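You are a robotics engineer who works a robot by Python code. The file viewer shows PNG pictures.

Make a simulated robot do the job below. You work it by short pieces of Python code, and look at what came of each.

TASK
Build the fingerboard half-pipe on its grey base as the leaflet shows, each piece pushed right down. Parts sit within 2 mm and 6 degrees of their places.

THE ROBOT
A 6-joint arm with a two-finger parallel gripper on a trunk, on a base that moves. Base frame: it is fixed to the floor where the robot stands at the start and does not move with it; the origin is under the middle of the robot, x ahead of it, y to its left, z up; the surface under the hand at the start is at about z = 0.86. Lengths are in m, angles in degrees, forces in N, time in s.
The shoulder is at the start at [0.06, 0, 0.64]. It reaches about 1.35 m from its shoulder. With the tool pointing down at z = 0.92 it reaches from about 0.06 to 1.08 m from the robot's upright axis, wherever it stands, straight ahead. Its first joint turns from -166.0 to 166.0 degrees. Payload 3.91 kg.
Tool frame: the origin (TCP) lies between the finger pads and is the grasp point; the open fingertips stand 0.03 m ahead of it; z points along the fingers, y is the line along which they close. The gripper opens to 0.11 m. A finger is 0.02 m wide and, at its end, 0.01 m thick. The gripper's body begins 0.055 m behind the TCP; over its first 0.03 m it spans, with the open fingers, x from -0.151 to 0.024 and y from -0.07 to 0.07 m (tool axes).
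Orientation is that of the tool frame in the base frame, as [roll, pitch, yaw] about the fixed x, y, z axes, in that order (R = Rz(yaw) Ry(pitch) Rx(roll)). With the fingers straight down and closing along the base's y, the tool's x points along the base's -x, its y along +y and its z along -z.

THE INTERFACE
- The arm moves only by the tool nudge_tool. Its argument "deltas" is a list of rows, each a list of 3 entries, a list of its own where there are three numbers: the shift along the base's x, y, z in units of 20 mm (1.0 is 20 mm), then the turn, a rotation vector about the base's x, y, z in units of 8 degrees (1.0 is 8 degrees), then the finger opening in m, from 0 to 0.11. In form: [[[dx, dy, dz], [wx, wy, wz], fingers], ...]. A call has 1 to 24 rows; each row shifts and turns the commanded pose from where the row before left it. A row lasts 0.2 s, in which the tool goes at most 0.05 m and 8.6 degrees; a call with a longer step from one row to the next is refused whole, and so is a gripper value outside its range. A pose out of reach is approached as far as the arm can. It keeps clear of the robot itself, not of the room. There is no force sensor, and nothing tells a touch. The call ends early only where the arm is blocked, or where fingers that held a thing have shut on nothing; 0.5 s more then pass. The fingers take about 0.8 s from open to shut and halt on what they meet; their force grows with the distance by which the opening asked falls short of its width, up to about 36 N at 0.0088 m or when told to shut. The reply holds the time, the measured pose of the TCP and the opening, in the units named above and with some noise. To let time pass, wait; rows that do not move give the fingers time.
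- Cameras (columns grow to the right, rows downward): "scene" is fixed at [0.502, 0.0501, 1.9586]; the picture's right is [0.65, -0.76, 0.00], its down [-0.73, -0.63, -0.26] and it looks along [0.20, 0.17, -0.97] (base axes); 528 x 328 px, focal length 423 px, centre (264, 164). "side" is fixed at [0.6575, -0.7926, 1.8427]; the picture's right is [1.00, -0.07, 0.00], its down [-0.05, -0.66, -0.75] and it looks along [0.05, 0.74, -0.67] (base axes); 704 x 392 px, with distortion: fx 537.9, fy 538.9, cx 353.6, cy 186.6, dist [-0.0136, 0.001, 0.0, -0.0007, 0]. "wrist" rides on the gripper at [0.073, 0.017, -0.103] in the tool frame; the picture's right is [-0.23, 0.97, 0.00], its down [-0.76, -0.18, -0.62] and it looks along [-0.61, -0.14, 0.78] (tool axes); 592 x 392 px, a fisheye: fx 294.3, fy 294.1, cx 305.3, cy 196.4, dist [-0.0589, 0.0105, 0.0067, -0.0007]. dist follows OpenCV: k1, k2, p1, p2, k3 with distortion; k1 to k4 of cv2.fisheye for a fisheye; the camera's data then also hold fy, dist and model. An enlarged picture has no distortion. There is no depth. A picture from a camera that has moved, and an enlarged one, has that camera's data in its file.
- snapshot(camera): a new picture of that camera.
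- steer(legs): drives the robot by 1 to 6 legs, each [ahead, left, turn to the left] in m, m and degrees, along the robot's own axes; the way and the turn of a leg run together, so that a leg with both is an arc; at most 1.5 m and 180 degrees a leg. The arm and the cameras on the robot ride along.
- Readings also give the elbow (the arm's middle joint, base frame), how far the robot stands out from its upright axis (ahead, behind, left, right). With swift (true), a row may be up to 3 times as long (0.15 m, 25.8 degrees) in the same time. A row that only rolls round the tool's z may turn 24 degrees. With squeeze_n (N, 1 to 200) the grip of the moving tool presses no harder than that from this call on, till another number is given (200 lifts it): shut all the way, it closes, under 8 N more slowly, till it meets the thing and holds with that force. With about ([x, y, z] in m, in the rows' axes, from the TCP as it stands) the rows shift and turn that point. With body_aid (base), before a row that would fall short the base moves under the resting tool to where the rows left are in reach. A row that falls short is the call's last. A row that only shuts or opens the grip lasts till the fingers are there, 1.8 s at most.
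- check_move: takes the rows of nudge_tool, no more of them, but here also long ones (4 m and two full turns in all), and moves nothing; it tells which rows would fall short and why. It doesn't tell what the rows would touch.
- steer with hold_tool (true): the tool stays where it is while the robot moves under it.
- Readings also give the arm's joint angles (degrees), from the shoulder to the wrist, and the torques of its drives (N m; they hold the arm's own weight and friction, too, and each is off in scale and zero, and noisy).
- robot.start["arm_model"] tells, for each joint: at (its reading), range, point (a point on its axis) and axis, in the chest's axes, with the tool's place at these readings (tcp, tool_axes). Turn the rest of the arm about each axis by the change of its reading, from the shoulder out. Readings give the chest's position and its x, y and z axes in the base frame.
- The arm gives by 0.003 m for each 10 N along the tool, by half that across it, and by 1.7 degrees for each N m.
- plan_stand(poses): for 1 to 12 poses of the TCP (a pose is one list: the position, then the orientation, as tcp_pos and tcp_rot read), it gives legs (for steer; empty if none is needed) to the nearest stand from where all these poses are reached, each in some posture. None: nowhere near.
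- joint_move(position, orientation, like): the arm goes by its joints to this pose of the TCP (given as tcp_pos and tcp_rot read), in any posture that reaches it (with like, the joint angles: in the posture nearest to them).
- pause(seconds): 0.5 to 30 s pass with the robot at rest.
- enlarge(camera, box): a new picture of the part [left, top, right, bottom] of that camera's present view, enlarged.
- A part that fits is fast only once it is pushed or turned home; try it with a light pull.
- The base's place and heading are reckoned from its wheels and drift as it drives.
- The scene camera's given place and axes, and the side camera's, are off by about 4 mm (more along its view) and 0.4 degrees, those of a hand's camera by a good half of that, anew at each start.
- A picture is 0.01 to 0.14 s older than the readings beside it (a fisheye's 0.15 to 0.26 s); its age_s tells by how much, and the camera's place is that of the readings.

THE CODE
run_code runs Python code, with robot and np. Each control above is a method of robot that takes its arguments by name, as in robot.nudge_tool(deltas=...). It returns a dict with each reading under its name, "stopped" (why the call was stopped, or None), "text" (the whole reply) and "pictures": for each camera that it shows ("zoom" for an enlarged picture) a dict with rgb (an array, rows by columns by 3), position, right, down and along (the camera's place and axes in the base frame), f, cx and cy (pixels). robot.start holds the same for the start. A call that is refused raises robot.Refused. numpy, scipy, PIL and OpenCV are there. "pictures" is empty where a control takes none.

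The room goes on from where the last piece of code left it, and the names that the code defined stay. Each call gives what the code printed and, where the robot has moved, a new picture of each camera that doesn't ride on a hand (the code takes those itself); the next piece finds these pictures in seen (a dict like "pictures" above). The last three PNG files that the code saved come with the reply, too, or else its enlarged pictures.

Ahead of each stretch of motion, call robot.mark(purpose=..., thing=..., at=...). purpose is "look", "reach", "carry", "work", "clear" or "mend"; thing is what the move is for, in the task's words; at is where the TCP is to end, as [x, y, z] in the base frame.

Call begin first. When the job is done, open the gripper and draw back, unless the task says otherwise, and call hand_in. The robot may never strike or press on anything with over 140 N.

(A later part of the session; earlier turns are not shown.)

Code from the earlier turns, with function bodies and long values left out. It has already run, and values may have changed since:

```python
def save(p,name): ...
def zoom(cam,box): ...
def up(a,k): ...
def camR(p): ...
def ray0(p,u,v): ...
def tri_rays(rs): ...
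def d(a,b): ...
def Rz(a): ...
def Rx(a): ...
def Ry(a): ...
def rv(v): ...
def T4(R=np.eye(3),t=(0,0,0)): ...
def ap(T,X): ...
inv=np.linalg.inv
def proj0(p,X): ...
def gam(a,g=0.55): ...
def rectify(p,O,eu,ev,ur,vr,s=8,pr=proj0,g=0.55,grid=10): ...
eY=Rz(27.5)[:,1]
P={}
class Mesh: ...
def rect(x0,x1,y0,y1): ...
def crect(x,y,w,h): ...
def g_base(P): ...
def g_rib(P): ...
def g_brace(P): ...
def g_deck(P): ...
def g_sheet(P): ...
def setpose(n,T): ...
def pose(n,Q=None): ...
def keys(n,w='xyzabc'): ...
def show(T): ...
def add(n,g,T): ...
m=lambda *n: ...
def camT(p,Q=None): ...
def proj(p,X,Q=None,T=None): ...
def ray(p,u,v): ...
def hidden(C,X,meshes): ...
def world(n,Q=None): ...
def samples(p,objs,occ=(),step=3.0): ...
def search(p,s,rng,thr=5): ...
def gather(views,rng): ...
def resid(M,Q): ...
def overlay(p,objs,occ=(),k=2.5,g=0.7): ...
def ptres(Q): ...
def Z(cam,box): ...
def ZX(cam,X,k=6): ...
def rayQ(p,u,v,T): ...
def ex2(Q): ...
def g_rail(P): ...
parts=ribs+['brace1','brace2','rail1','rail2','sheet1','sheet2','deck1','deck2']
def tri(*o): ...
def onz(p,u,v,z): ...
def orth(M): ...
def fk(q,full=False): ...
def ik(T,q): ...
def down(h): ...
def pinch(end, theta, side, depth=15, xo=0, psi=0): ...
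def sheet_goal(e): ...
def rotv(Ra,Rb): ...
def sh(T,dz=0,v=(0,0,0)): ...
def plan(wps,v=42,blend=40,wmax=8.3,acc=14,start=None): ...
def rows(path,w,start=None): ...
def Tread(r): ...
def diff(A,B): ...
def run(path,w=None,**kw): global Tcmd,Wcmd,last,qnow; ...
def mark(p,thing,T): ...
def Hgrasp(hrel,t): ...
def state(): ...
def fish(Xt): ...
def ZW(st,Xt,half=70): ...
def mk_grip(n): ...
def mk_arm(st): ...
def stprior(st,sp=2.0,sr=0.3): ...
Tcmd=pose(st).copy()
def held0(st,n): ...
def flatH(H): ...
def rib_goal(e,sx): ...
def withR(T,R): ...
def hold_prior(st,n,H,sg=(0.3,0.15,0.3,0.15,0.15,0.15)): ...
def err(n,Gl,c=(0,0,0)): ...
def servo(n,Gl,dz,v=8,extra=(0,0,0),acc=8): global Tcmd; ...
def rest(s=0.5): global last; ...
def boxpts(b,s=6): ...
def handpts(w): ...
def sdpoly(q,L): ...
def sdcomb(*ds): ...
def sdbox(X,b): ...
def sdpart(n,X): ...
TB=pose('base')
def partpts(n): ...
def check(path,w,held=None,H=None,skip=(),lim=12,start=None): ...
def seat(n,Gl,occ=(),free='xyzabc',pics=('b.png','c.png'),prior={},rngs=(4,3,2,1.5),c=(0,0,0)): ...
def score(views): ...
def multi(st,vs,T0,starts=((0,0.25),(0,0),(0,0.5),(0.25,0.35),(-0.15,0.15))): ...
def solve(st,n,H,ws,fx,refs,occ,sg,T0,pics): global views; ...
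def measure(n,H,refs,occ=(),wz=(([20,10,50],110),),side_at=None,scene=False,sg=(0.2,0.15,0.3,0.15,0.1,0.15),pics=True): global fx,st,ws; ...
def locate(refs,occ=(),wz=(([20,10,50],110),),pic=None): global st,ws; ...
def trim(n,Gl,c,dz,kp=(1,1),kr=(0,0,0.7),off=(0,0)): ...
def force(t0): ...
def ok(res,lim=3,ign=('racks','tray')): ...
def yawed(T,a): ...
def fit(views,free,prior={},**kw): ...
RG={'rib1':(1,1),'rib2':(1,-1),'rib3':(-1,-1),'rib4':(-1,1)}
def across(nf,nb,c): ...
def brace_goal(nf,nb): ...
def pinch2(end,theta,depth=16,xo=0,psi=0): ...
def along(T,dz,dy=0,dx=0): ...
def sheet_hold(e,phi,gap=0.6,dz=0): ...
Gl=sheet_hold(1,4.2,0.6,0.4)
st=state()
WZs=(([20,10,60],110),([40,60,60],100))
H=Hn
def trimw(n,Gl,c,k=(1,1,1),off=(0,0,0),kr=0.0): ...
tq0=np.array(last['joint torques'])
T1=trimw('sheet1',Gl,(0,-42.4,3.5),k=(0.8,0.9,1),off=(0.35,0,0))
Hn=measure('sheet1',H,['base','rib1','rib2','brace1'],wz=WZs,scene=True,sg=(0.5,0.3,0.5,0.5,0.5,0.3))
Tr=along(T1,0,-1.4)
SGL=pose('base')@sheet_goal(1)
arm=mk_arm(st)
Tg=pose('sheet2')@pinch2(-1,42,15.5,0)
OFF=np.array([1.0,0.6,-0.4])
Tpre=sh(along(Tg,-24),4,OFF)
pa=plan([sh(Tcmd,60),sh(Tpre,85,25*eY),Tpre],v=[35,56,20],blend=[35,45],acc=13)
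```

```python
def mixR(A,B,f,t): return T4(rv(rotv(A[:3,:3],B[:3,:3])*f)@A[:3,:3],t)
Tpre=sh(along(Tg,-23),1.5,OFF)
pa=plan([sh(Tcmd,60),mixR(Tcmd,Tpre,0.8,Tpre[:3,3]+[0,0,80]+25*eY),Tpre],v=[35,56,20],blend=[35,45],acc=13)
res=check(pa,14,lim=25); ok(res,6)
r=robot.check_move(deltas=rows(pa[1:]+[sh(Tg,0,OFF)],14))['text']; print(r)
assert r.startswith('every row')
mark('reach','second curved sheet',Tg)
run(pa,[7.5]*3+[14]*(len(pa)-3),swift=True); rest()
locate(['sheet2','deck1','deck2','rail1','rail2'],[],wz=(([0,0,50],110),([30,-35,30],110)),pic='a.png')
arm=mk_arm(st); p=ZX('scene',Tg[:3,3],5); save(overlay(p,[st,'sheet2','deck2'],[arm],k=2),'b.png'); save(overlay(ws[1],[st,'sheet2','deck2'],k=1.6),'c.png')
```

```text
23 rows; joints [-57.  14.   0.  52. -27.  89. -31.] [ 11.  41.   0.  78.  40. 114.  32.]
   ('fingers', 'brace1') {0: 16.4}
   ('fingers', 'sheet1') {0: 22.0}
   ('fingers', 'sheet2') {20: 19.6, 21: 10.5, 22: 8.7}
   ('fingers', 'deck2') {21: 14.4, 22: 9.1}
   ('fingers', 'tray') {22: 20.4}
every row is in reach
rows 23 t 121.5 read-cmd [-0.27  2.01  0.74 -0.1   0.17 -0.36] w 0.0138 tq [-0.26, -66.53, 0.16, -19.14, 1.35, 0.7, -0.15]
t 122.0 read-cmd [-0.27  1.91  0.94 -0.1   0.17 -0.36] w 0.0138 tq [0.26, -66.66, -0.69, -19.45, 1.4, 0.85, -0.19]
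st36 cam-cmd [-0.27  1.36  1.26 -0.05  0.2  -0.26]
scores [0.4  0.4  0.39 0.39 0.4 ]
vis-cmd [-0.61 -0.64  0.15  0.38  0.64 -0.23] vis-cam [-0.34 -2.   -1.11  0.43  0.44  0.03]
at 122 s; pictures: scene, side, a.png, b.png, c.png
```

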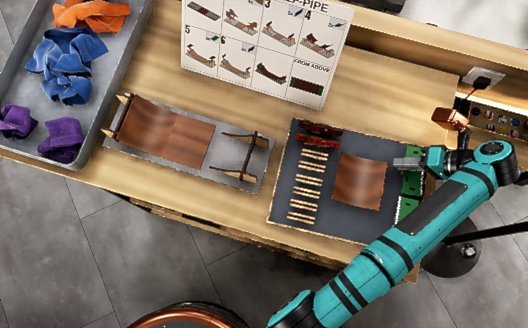

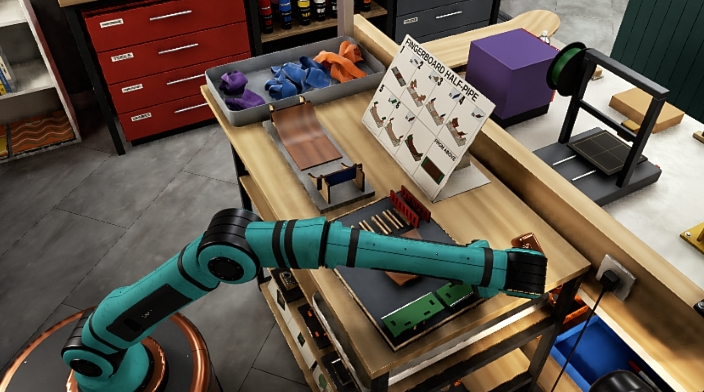

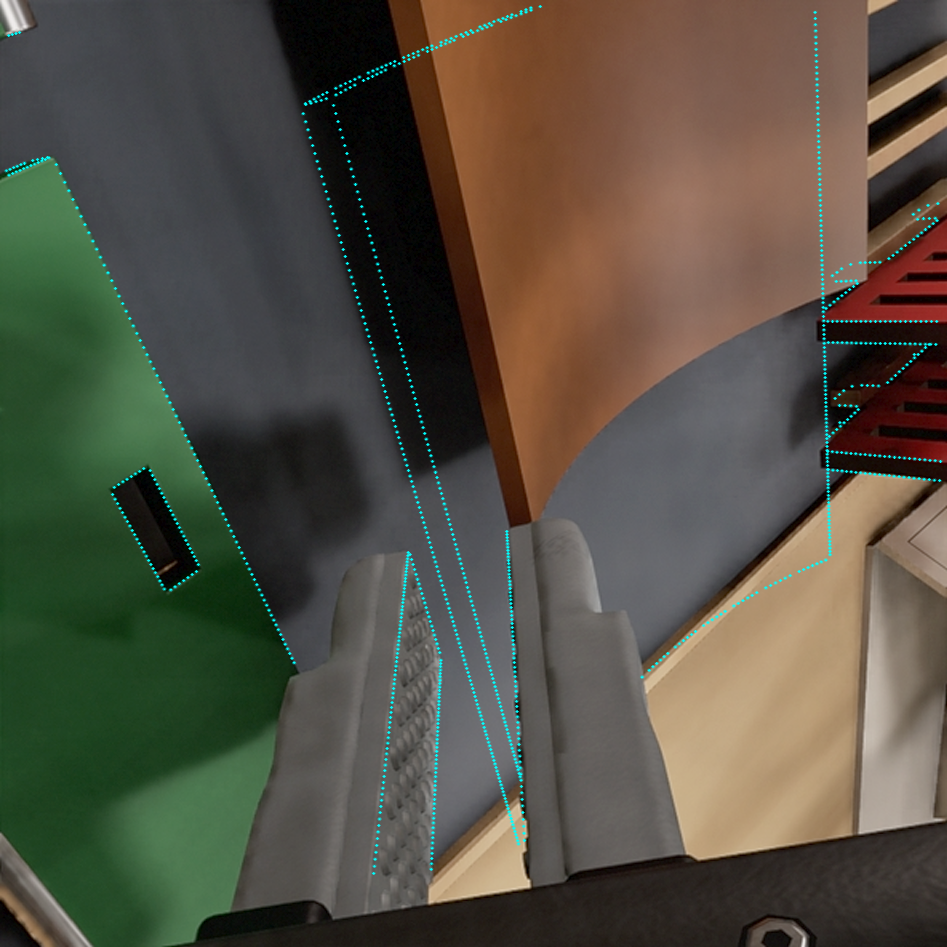

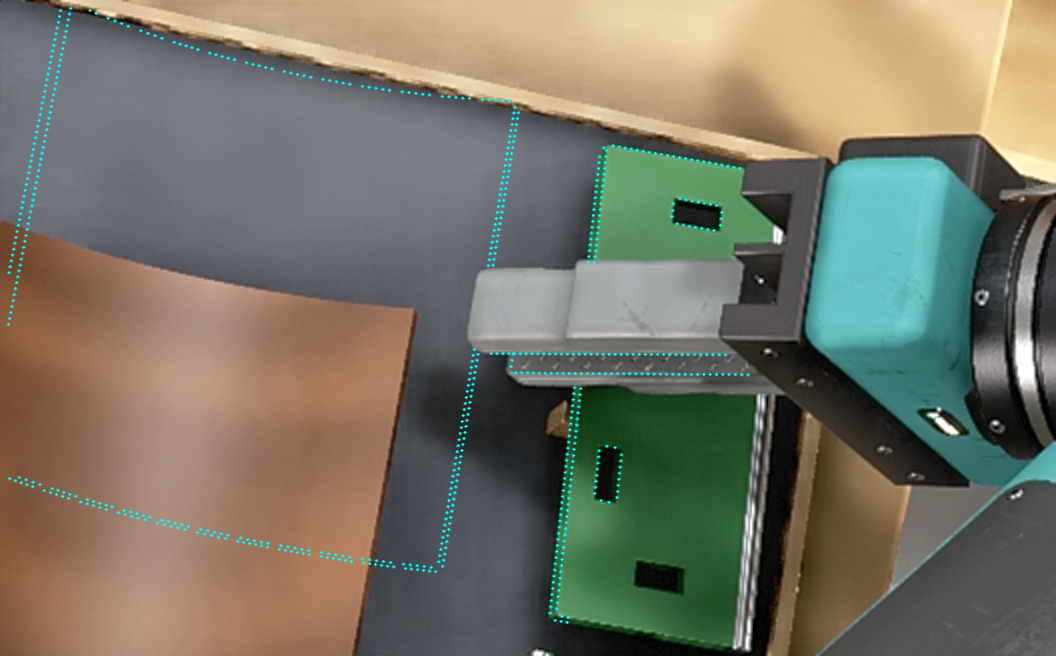

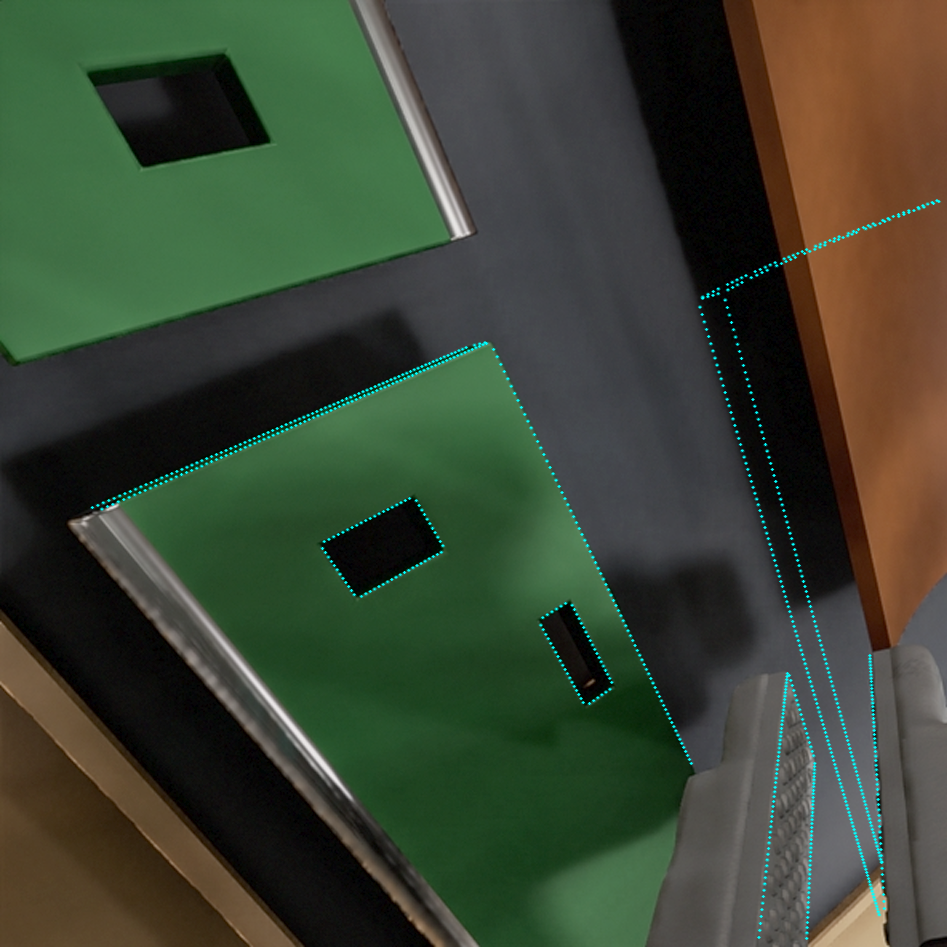

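```python
Told=pose('sheet2')
X=onz(p,413/2,309/2,893.4); loc=ap(inv(Told),X); print(loc)
setpose('sheet2',Told@T4(np.eye(3),[loc[0]-65,loc[1]+60,0]))
ps=ZX('scene',pose('sheet2')[:3,3],4.5)
fit([(ps,['sheet2'],[st,arm])],keys('sheet2','xyc'),rngs=(8,5,3,2,1.5))
multi(st,[(q,['sheet2','deck2','rail1','rail2'],[st]) for q in ws],Tcmd)
fit([(q,['sheet2','deck2','rail1','rail2'],[st]) for q in ws]+[(ps,['sheet2'],[st,arm])],keys('sheet2','xyzac')+keys(st),stprior(st,1.5,0.3),rngs=(3,2,1.5))
err('sheet2',Told); print('vis-cmd',diff(Tcmd,pose(st)))
save(overlay(ps,['sheet2'],[st,arm],k=2),'a.png'); save(overlay(ws[0],[st,'sheet2','deck2','rail1','rail2'],k=1.6),'b.png')
for n in('rail1','rail2','deck1','sheet1','brace2'):
    T=pose(n); seat(n,T,[st,arm],free='xyc',pics=()); setpose(n,T)
pb=Z('scene',[95,70,290,200]); save(overlay(pb,['base']+parts,k=2.5),'c.png')
```

```text
[  2.0846 -42.6758  16.0875]
n 414 med |r| px 0.128
scores [0.85 0.85 0.85 0.85 0.85]
n 1277 med |r| px 0.089
sheet2 vs goal at (0, 0, 0) [-62.55  17.58   0.25   0.01  -0.    -0.44]
vis-cmd [-0.86 -0.47  0.31 -0.07  0.19 -0.24]
n 516 med |r| px 0.14
rail1 vs goal at (0, 0, 0) [-0.1  -0.01  0.    0.    0.    0.02]
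n 526 med |r| px 0.084
rail2 vs goal at (0, 0, 0) [-0.17 -0.03  0.    0.    0.    0.  ]
n 475 med |r| px 0.099
deck1 vs goal at (0, 0, 0) [ 0.02 -0.    0.    0.    0.   -0.01]
n 796 med |r| px 0.15
sheet1 vs goal at (0, 0, 0) [-0.01  0.01 -0.01 -0.    0.01  0.02]
n 612 med |r| px 0.055
brace2 vs goal at (0, 0, 0) [-0.01  0.    0.   -0.    0.   -0.01]
at 122 s; pictures: a.png, b.png, c.png
```

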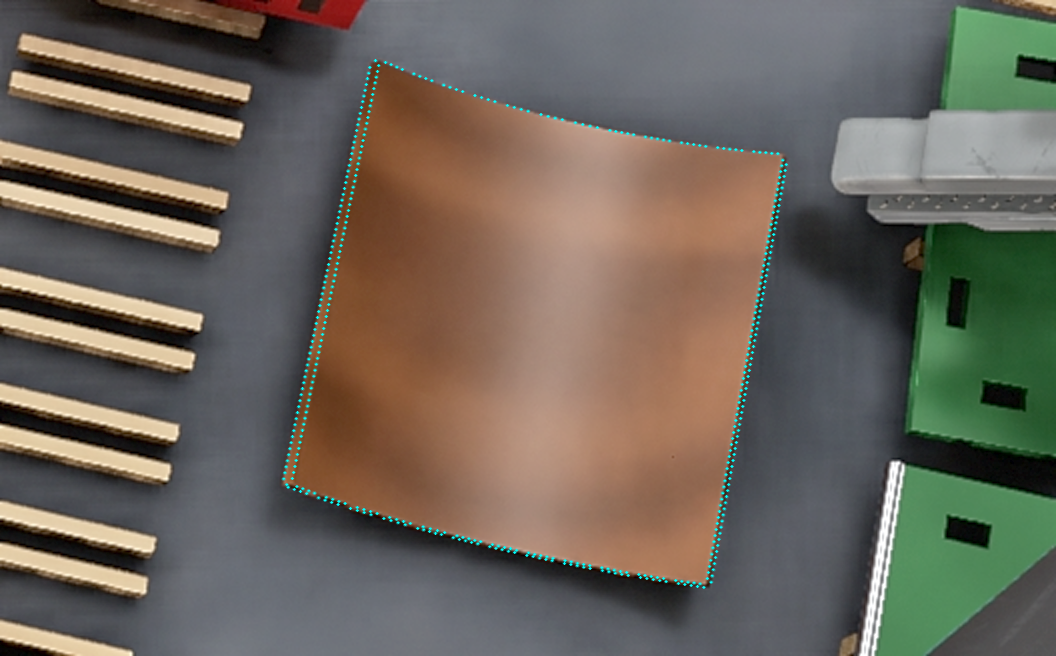

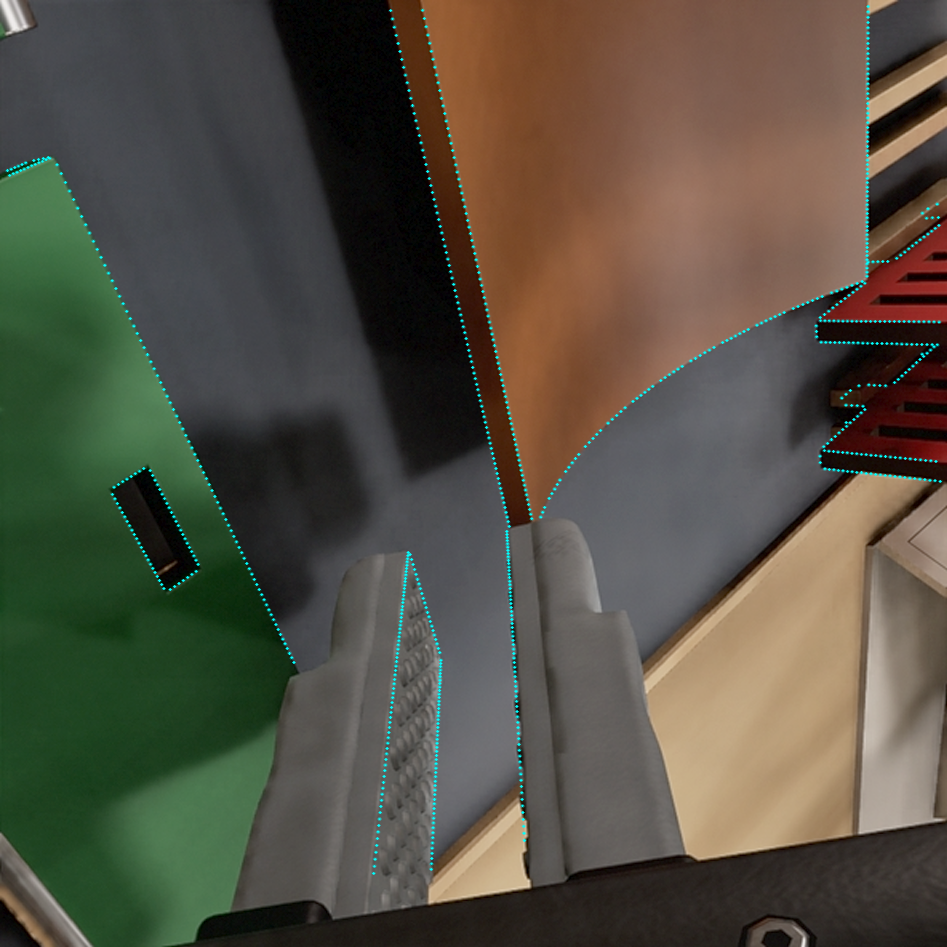

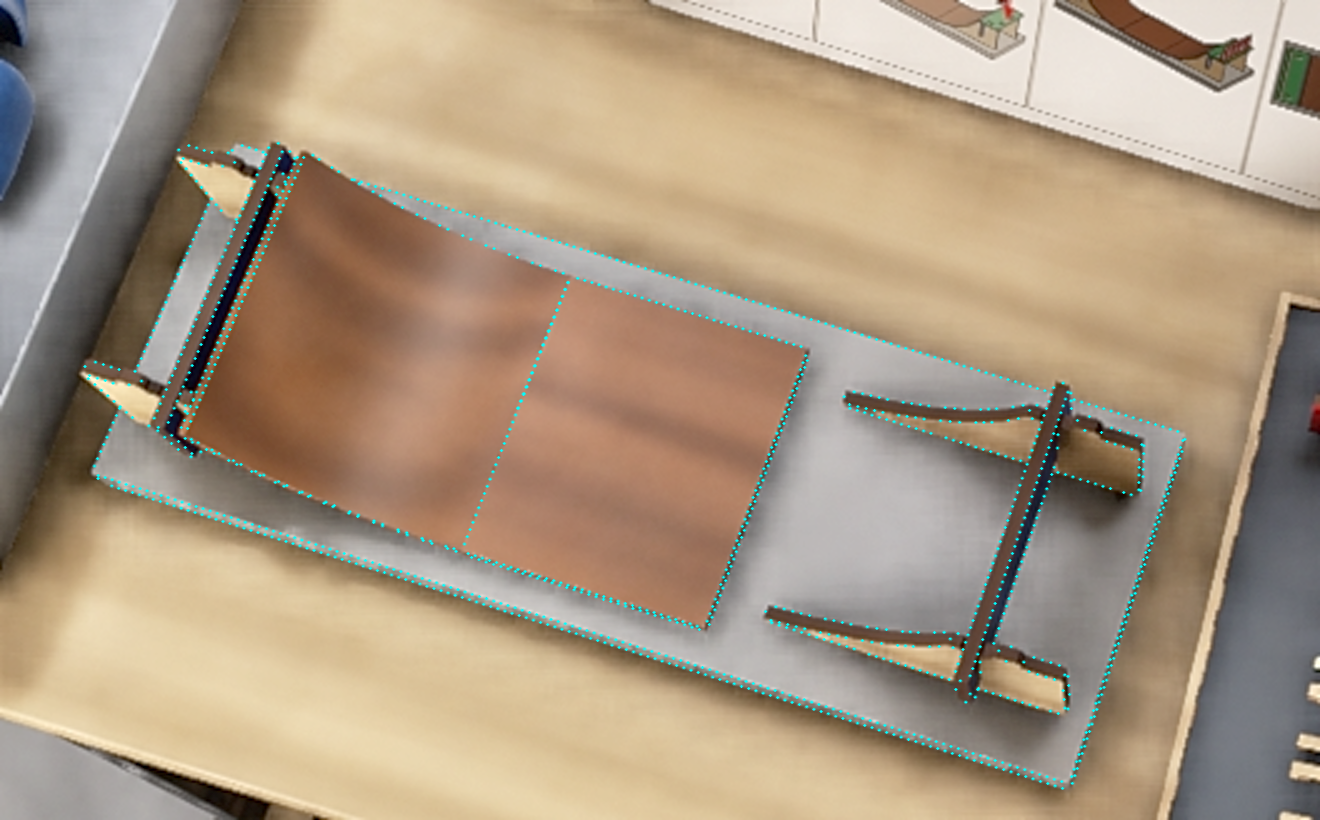

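```python
OFF=-diff(Tcmd,pose(st))[:3]
Tg=pose('sheet2')@pinch2(-1,42,15.5,0)
Tpre=sh(along(Tg,-23),0,OFF)
pa=plan([Tpre],v=22,acc=10)
ok(check(pa+[along(Tg,-10),Tg],14,lim=15),2)
mark('reach','second curved sheet',Tg)
run(pa,14); rest()
st=state(); P[st+'.w']+=1; setpose(st,Tcmd); arm=mk_arm(st); T2=pose('sheet2')
ws=[ZW(st,*a) for a in(([0,0,50],110),([30,-35,30],110))]; ps=ZX('scene',T2[:3,3],4.5)
refs=['sheet2','deck2','deck1','rail1','rail2']
multi(st,[(q,refs,[st]) for q in ws],Tcmd)
fit([(ps,['sheet2'],[st,arm])],keys('sheet2','xyc'),rngs=(5,3,2,1.5)); err('sheet2',T2)
print('vis-cmd',diff(Tcmd,pose(st)))
save(overlay(ps,['sheet2'],[st,arm],k=2),'a.png'); save(overlay(ws[0],[st]+refs,k=1.6),'b.png')
```

```text
8 rows; joints [ 11.  32.   0.  55.  38. 108. -37.] [ 12.  40.   0.  70.  39. 113. -32.]
   ('fingers', 'deck2') {0: 9.5, 1: 10.9, 2: 13.4, 3: 14.1}
   ('fingers', 'sheet2') {2: 13.6, 3: 10.9, 4: 9.1, 5: 8.2, 6: 3.0, 7: 2.4}
   ('fingers', 'tray') {6: 10.9, 7: 4.2}
   ('fingers', 'table') {7: 11.0}
   ('body', 'deck1') {7: 11.1}
   ('body', 'deck2') {7: 11.1}
rows 6 t 123.7 read-cmd [ 0.76  1.31  0.51 -0.01  0.22  0.18] w 0.0138 tq [0.13, -60.32, -0.15, -19.19, 1.2, 0.77, -0.17]
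t 124.2 read-cmd [ 0.66  1.31  0.71 -0.06  0.08  0.08] w 0.0138 tq [0.45, -60.19, -0.3, -19.11, 1.27, 0.87, -0.14]
st37 cam-cmd [-0.39  0.38  0.96 -0.11  0.15  0.19]
scores [0.82 0.82 0.82 0.82 0.82]
n 403 med |r| px 0.125
sheet2 vs goal at (0, 0, 0) [-0.06 -0.    0.   -0.    0.    0.05]
vis-cmd [-0.71 -1.   -0.34 -0.06  0.21  0.21]
at 124 s; pictures: scene, side, a.png, b.png
```

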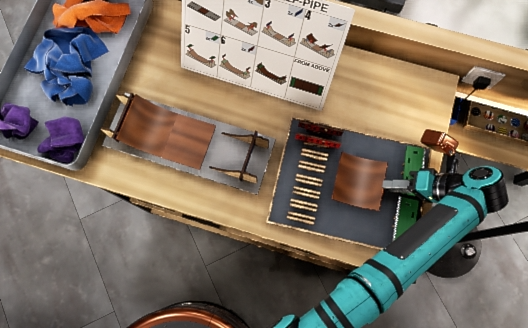

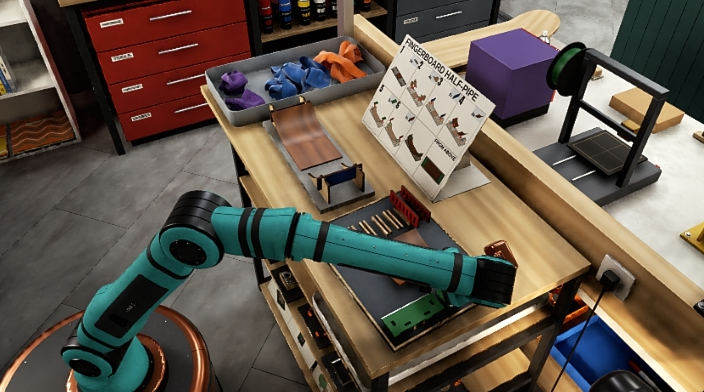

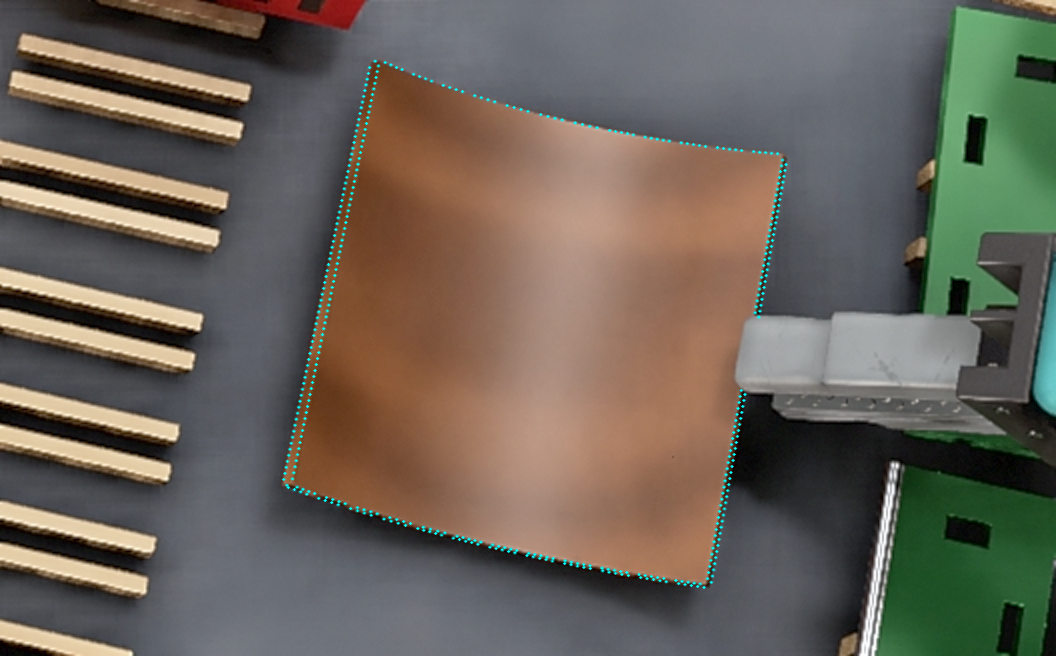

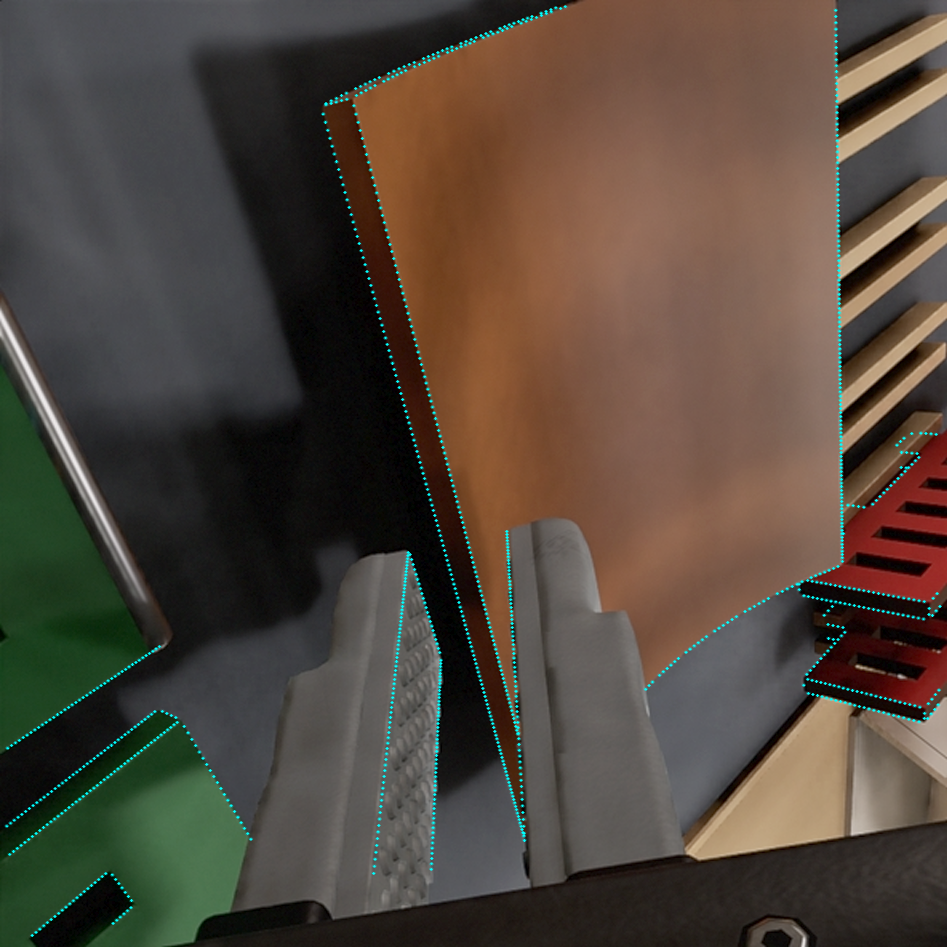

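```python
OFF=-diff(Tcmd,pose(st))[:3]
tq0=np.array(last['joint torques'])
Tc=sh(along(Tg,0.5),0,OFF)
pa=plan([Tc],v=10,acc=6); run(pa+[Tc,Tc],[14]*(len(pa)+1)+[0]); force(tq0)
assert 0.0025<last['width']<0.0105
H=inv(pinch2(-1,25,16.5,0)); Gl=sheet_hold(-1,4.4,0.4,0.5); Tp=Gl@inv(H)
mark('carry','second curved sheet',Tp)
pa=plan([sh(Tc,22),sh(Tc,65,8*eY)],v=[10,20],blend=5,acc=9)
r=robot.check_move(deltas=rows(pa,0))['text']; print(r); assert r.startswith('every')
run(pa,0)
st=state(); P[st+'.w']+=1; setpose(st,sh(Tcmd,0,-OFF)); setpose('sheet2',pose(st)@H); arm=mk_arm(st); T2=pose('sheet2')
ws=[ZW(st,[20,10,60],110)]; ps=ZX('scene',T2[:3,3],4.5)
fit([(ps,['sheet2'],[st,arm])],keys('sheet2'),rngs=(8,5,3,2),extra=hold_prior(st,'sheet2',H,(2,1,2,1,1,0.3)))
fit([(ws[0],['sheet2'],[st]),(ps,['sheet2'],[st,arm])],keys('sheet2')+keys(st),stprior(st,1.5,0.2),rngs=(8,5,3,2,1.5),extra=hold_prior(st,'sheet2',H,(2,1,2,1,1,0.3)))
print(show(inv(pose('sheet2'))@pose(st)),show(inv(H)))
save(overlay(ps,['sheet2'],[st,arm],k=2),'a.png'); save(overlay(ws[0],[st,'sheet2'],k=1.6),'b.png')
```

```text
rows 7 t 126.2 read-cmd [-1.63  2.03  4.28  0.88  0.45 -0.12] w 0.0065 tq [2.18, -53.03, -0.32, -17.49, -0.16, -0.63, -0.13]
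push N 7.7
every row is in reach
rows 7 t 128.0 read-cmd [-0.24  1.64  3.18 -0.06  0.08 -0.12] w 0.003 tq [-0.52, -58.57, -0.29, -19.69, 1.57, 0.96, -0.27]
st38 cam-cmd [-0.77 -0.    1.94 -0.16  0.01 -0.2 ]
n 441 med |r| px 0.112
n 685 med |r| px 0.106
[  -0.45  -73.9    20.33  114.99    0.03 -179.94] [ -0.  -73.3  19.9 115.    0.  180. ]
at 128 s; pictures: scene, side, a.png, b.png
```

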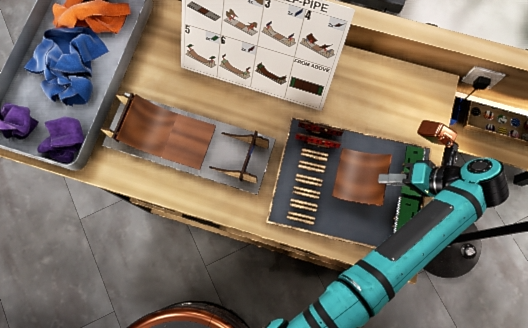

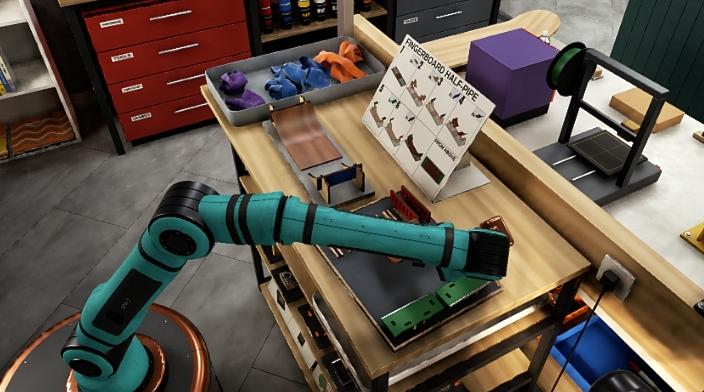

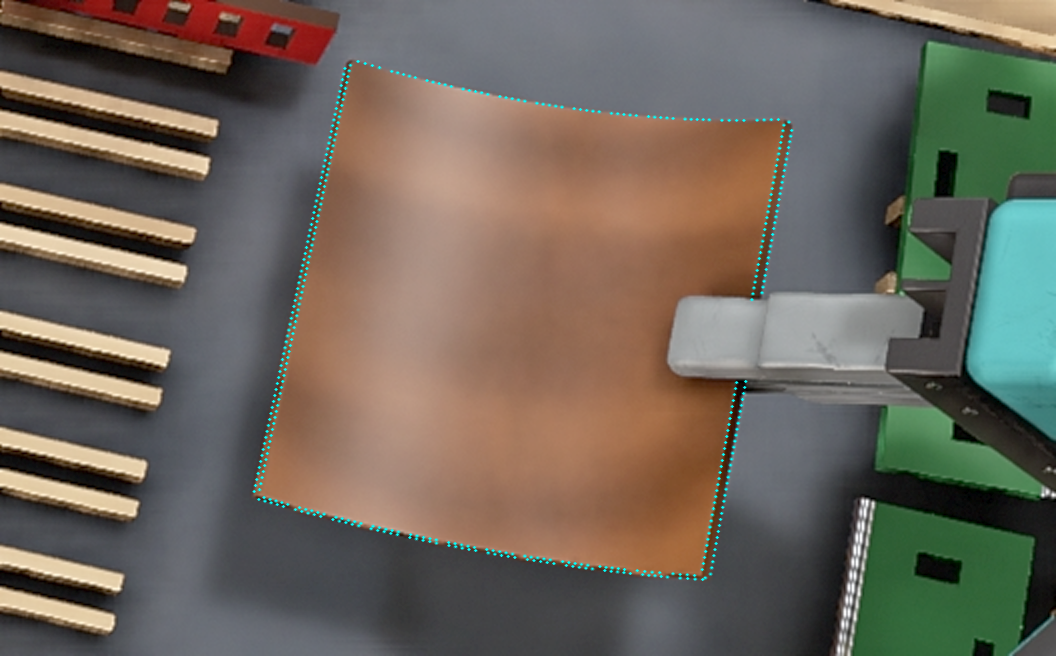

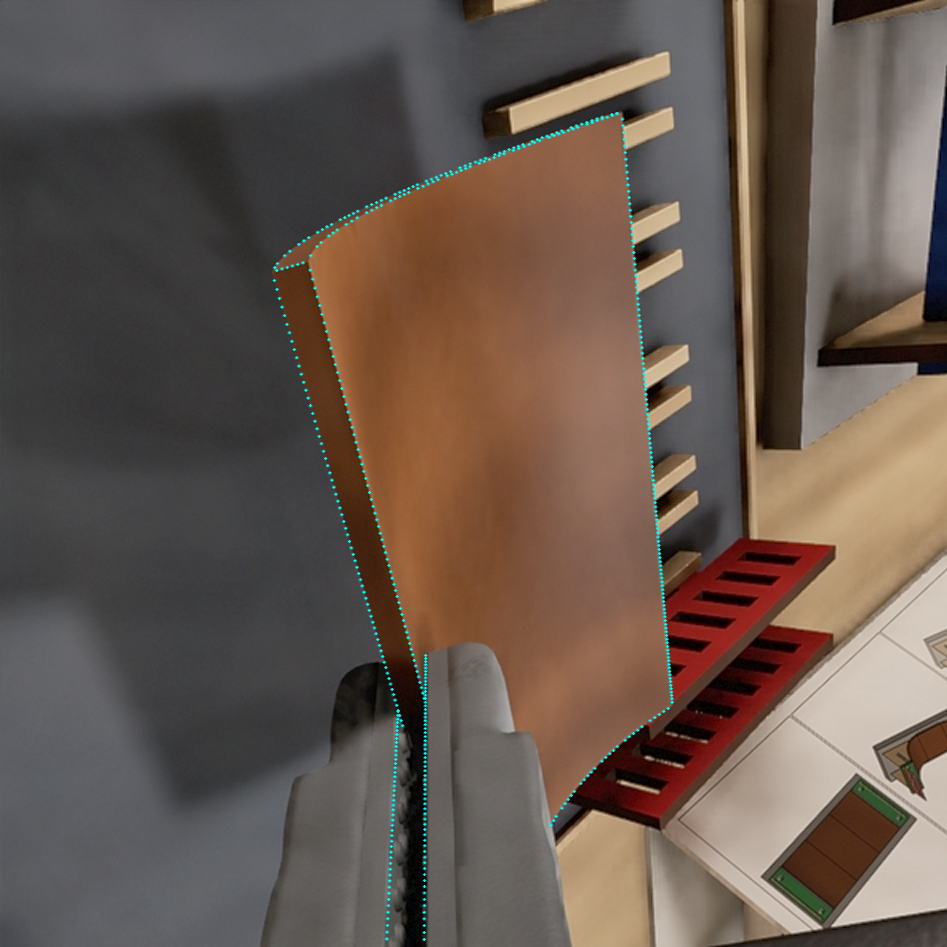

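```python
H=inv(pose(st))@pose('sheet2')
Gl=sheet_hold(-1,4.9,0.4,0.5); Tp=Gl@inv(H); check([Tp],3.1,'sheet2',H,start=Tp)
Th=sh(Tp,13,(1.1,0.8,0))
pa=plan([mixR(Tcmd,Th,0.45,Tcmd[:3,3]+[0,0,115]+40*eY),sh(Th,90),Th],v=[35,42,18],blend=[45,40],acc=11)
ok(check(pa,0,'sheet2',H,lim=25),6)
r=robot.check_move(deltas=rows(pa,0))['text']; print(r); assert r.startswith('every')
run(pa,0); rest()
WZs2=(([20,10,60],110),([30,-55,50],100))
Hn=measure('sheet2',H,['base','rib3','rib4','brace2'],['sheet1'],wz=WZs2,scene=True,sg=(0.5,0.3,0.5,0.5,0.5,0.3))
trimw('sheet2',Gl,(0,42.4,3.5)); e=err('sheet2',Gl,(0,0,-7))
```

```text
1 rows; joints [-16.  10.   0.  92.  30.  83. -13.] [-16.  10.   0.  92.  30.  83. -13.]
   ('fingers', 'brace2') {0: 3.6}
   ('held', 'base') {0: 0.6}
   ('held', 'flat') {0: 0.5}
   ('held', 'rib3') {0: 0.4}
   ('held', 'rib4') {0: 0.2}
19 rows; joints [-16.  10.   0.  60.  30.  84. -32.] [ 11.  31.   0.  91.  39. 114.  -9.]
   ('held', 'rail1') {0: 15.5, 1: 22.1}
   ('fingers', 'brace2') {17: 12.9, 18: 10.1}
   ('held', 'flat') {17: 12.9, 18: 7.6}
   ('held', 'rib3') {17: 17.1, 18: 13.1}
   ('held', 'rib4') {17: 17.0, 18: 12.9}
   ('held', 'base') {17: 18.9, 18: 13.6}
   ('held', 'brace2') {17: 23.1, 18: 19.7}
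every row is in reach
rows 19 t 133.0 read-cmd [-1.86  0.45  1.75 -0.04  0.08  0.01] w 0.003 tq [0.22, -38.67, -0.6, -20.15, 1.17, 0.36, -0.16]
t 133.5 read-cmd [-1.76  0.55  1.65 -0.04  0.08  0.01] w 0.003 tq [-0.09, -38.61, -0.51, -20.35, 1.19, 0.42, -0.06]
st39 cam-cmd [-0.67  0.39  0.63  0.03 -0.01 -0.03]
scores [0.81 0.81 0.81 0.81 0.81]
n 1713 med |r| px 0.114
vis-cmd [-1.77 -0.66  0.88 -0.02 -0.02  0.06] vis-cam [-1.1  -1.05  0.25 -0.05 -0.01  0.09] 
in-hand change [-0.05 -0.03 -0.2   0.1   0.07  0.08] sd [0.02 0.03 0.05 0.02 0.03 0.02] score [0.8  0.87 0.82 0.82]
off in base axes [-0.66  0.11 13.86]
sheet2 vs goal at (0, 0, -7) [-0.61 -7.86 11.53 -0.13  0.06  0.08]
at 134 s; pictures: scene, side, a.png, b.png, c.png
```

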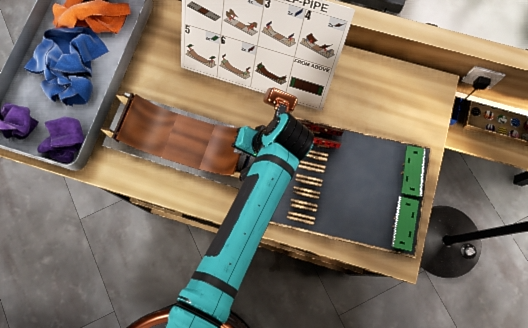

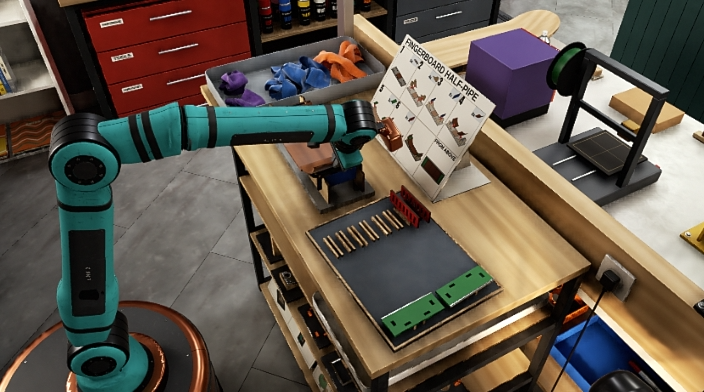

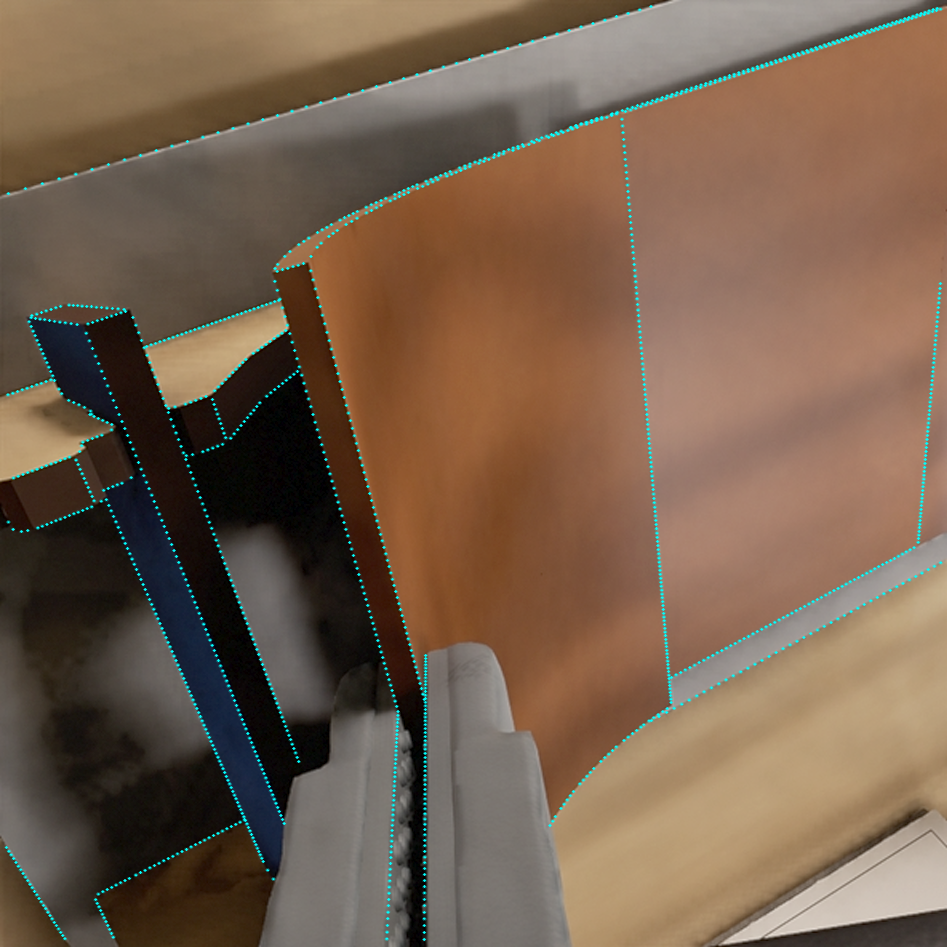

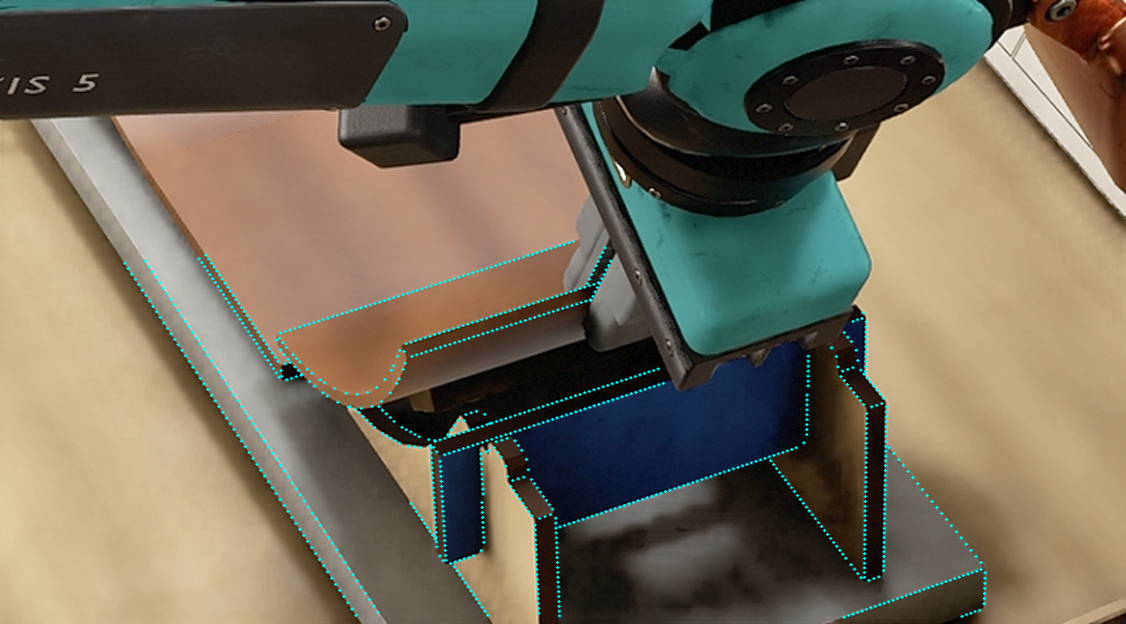

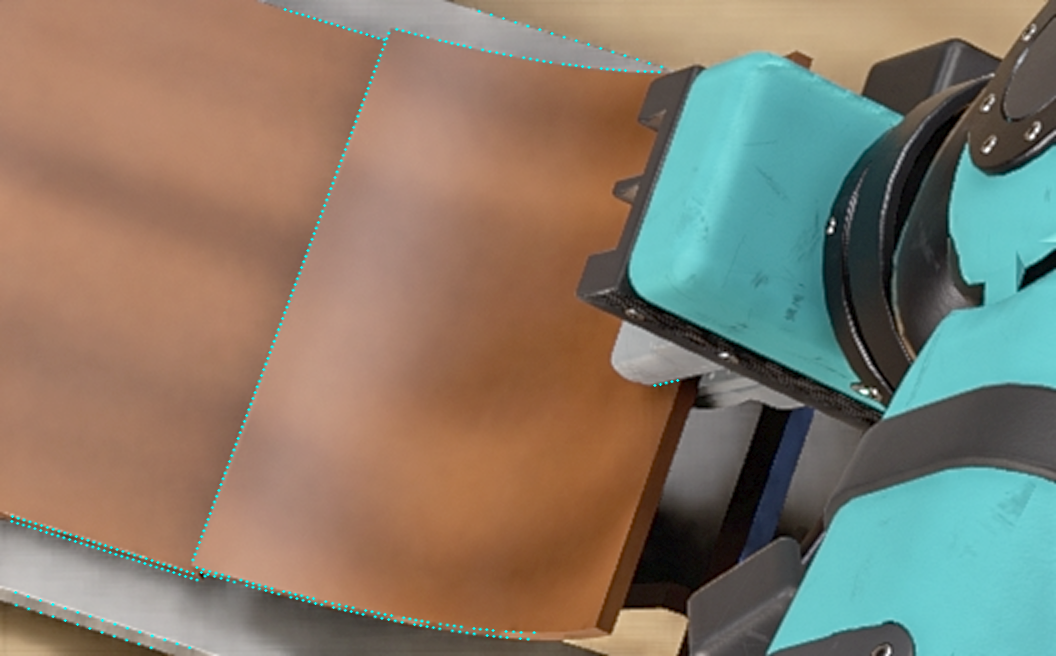

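```python
H=Hn
tq0=np.array(last['joint torques'])
T1=trimw('sheet2',Gl,(0,42.4,3.5),k=(0.95,1,1),off=(0,-0.35,0))
run([sh(T1,z) for z in(11.5,8.5,5.5,3,1,0)]); rest(); force(tq0)
Hn=measure('sheet2',H,['base','rib3','rib4','brace2'],['sheet1'],wz=WZs2,scene=True,sg=(0.5,0.3,0.5,0.5,0.5,0.3))
trimw('sheet2',Gl,(0,42.4,3.5)); e=err('sheet2',Gl,(0,0,-7))
print(ap(inv(TB)@pose('sheet2'),[[-65,60,16.08],[65,60,16.08],[-65,62,12.6],[65,62,12.6]]))
check([pose(st)],3.1,'sheet2',Hn,start=pose(st));
```

```text
off in base axes [-0.66  0.46 13.86]
rows 6 t 135.1 read-cmd [-1.42  0.43  3.01 -0.04  0.08  0.01] w 0.003 tq [-0.74, -37.83, -0.96, -20.3, 1.19, 0.34, -0.06]
t 135.6 read-cmd [-1.02  0.73  2.61 -0.04  0.08  0.01] w 0.003 tq [0.06, -39.14, 0.05, -20.28, 1.19, 0.37, -0.1]
push N -0.4
st40 cam-cmd [-1.6   0.02  1.62  0.03  0.06  0.03]
scores [0.8 0.8 0.8 0.8 0.8]
n 1735 med |r| px 0.101
vis-cmd [-1.32 -0.84  0.76 -0.01 -0.03  0.07] vis-cam [ 0.29 -0.86 -0.86 -0.04 -0.09  0.04] 
in-hand change [-0.01 -0.    0.24 -0.09 -0.02 -0.03] sd [0.02 0.03 0.05 0.01 0.03 0.02] score [0.82 0.85 0.94 0.82]
off in base axes [ 0.33 -0.47 -0.19]
sheet2 vs goal at (0, 0, -7) [ 0.39 -0.28 -0.4  -0.04  0.01  0.08]
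[[-64.6906 -55.8375   4.5072]
 [ 65.3093 -55.6997   4.3932]
 [-64.6937 -56.1907   0.509 ]
 [ 65.3061 -56.053    0.395 ]]
1 rows; joints [-16.  11.   0.  92.  30.  83. -13.] [-16.  11.   0.  92.  30.  83. -13.]
   ('fingers', 'brace2') {0: 3.2}
   ('held', 'base') {0: 0.3}
   ('held', 'flat') {0: 0.9}
   ('held', 'rib3') {0: 0.2}
   ('held', 'rib4') {0: -0.1}
at 136 s; pictures: scene, side, a.png, b.png, c.png
```

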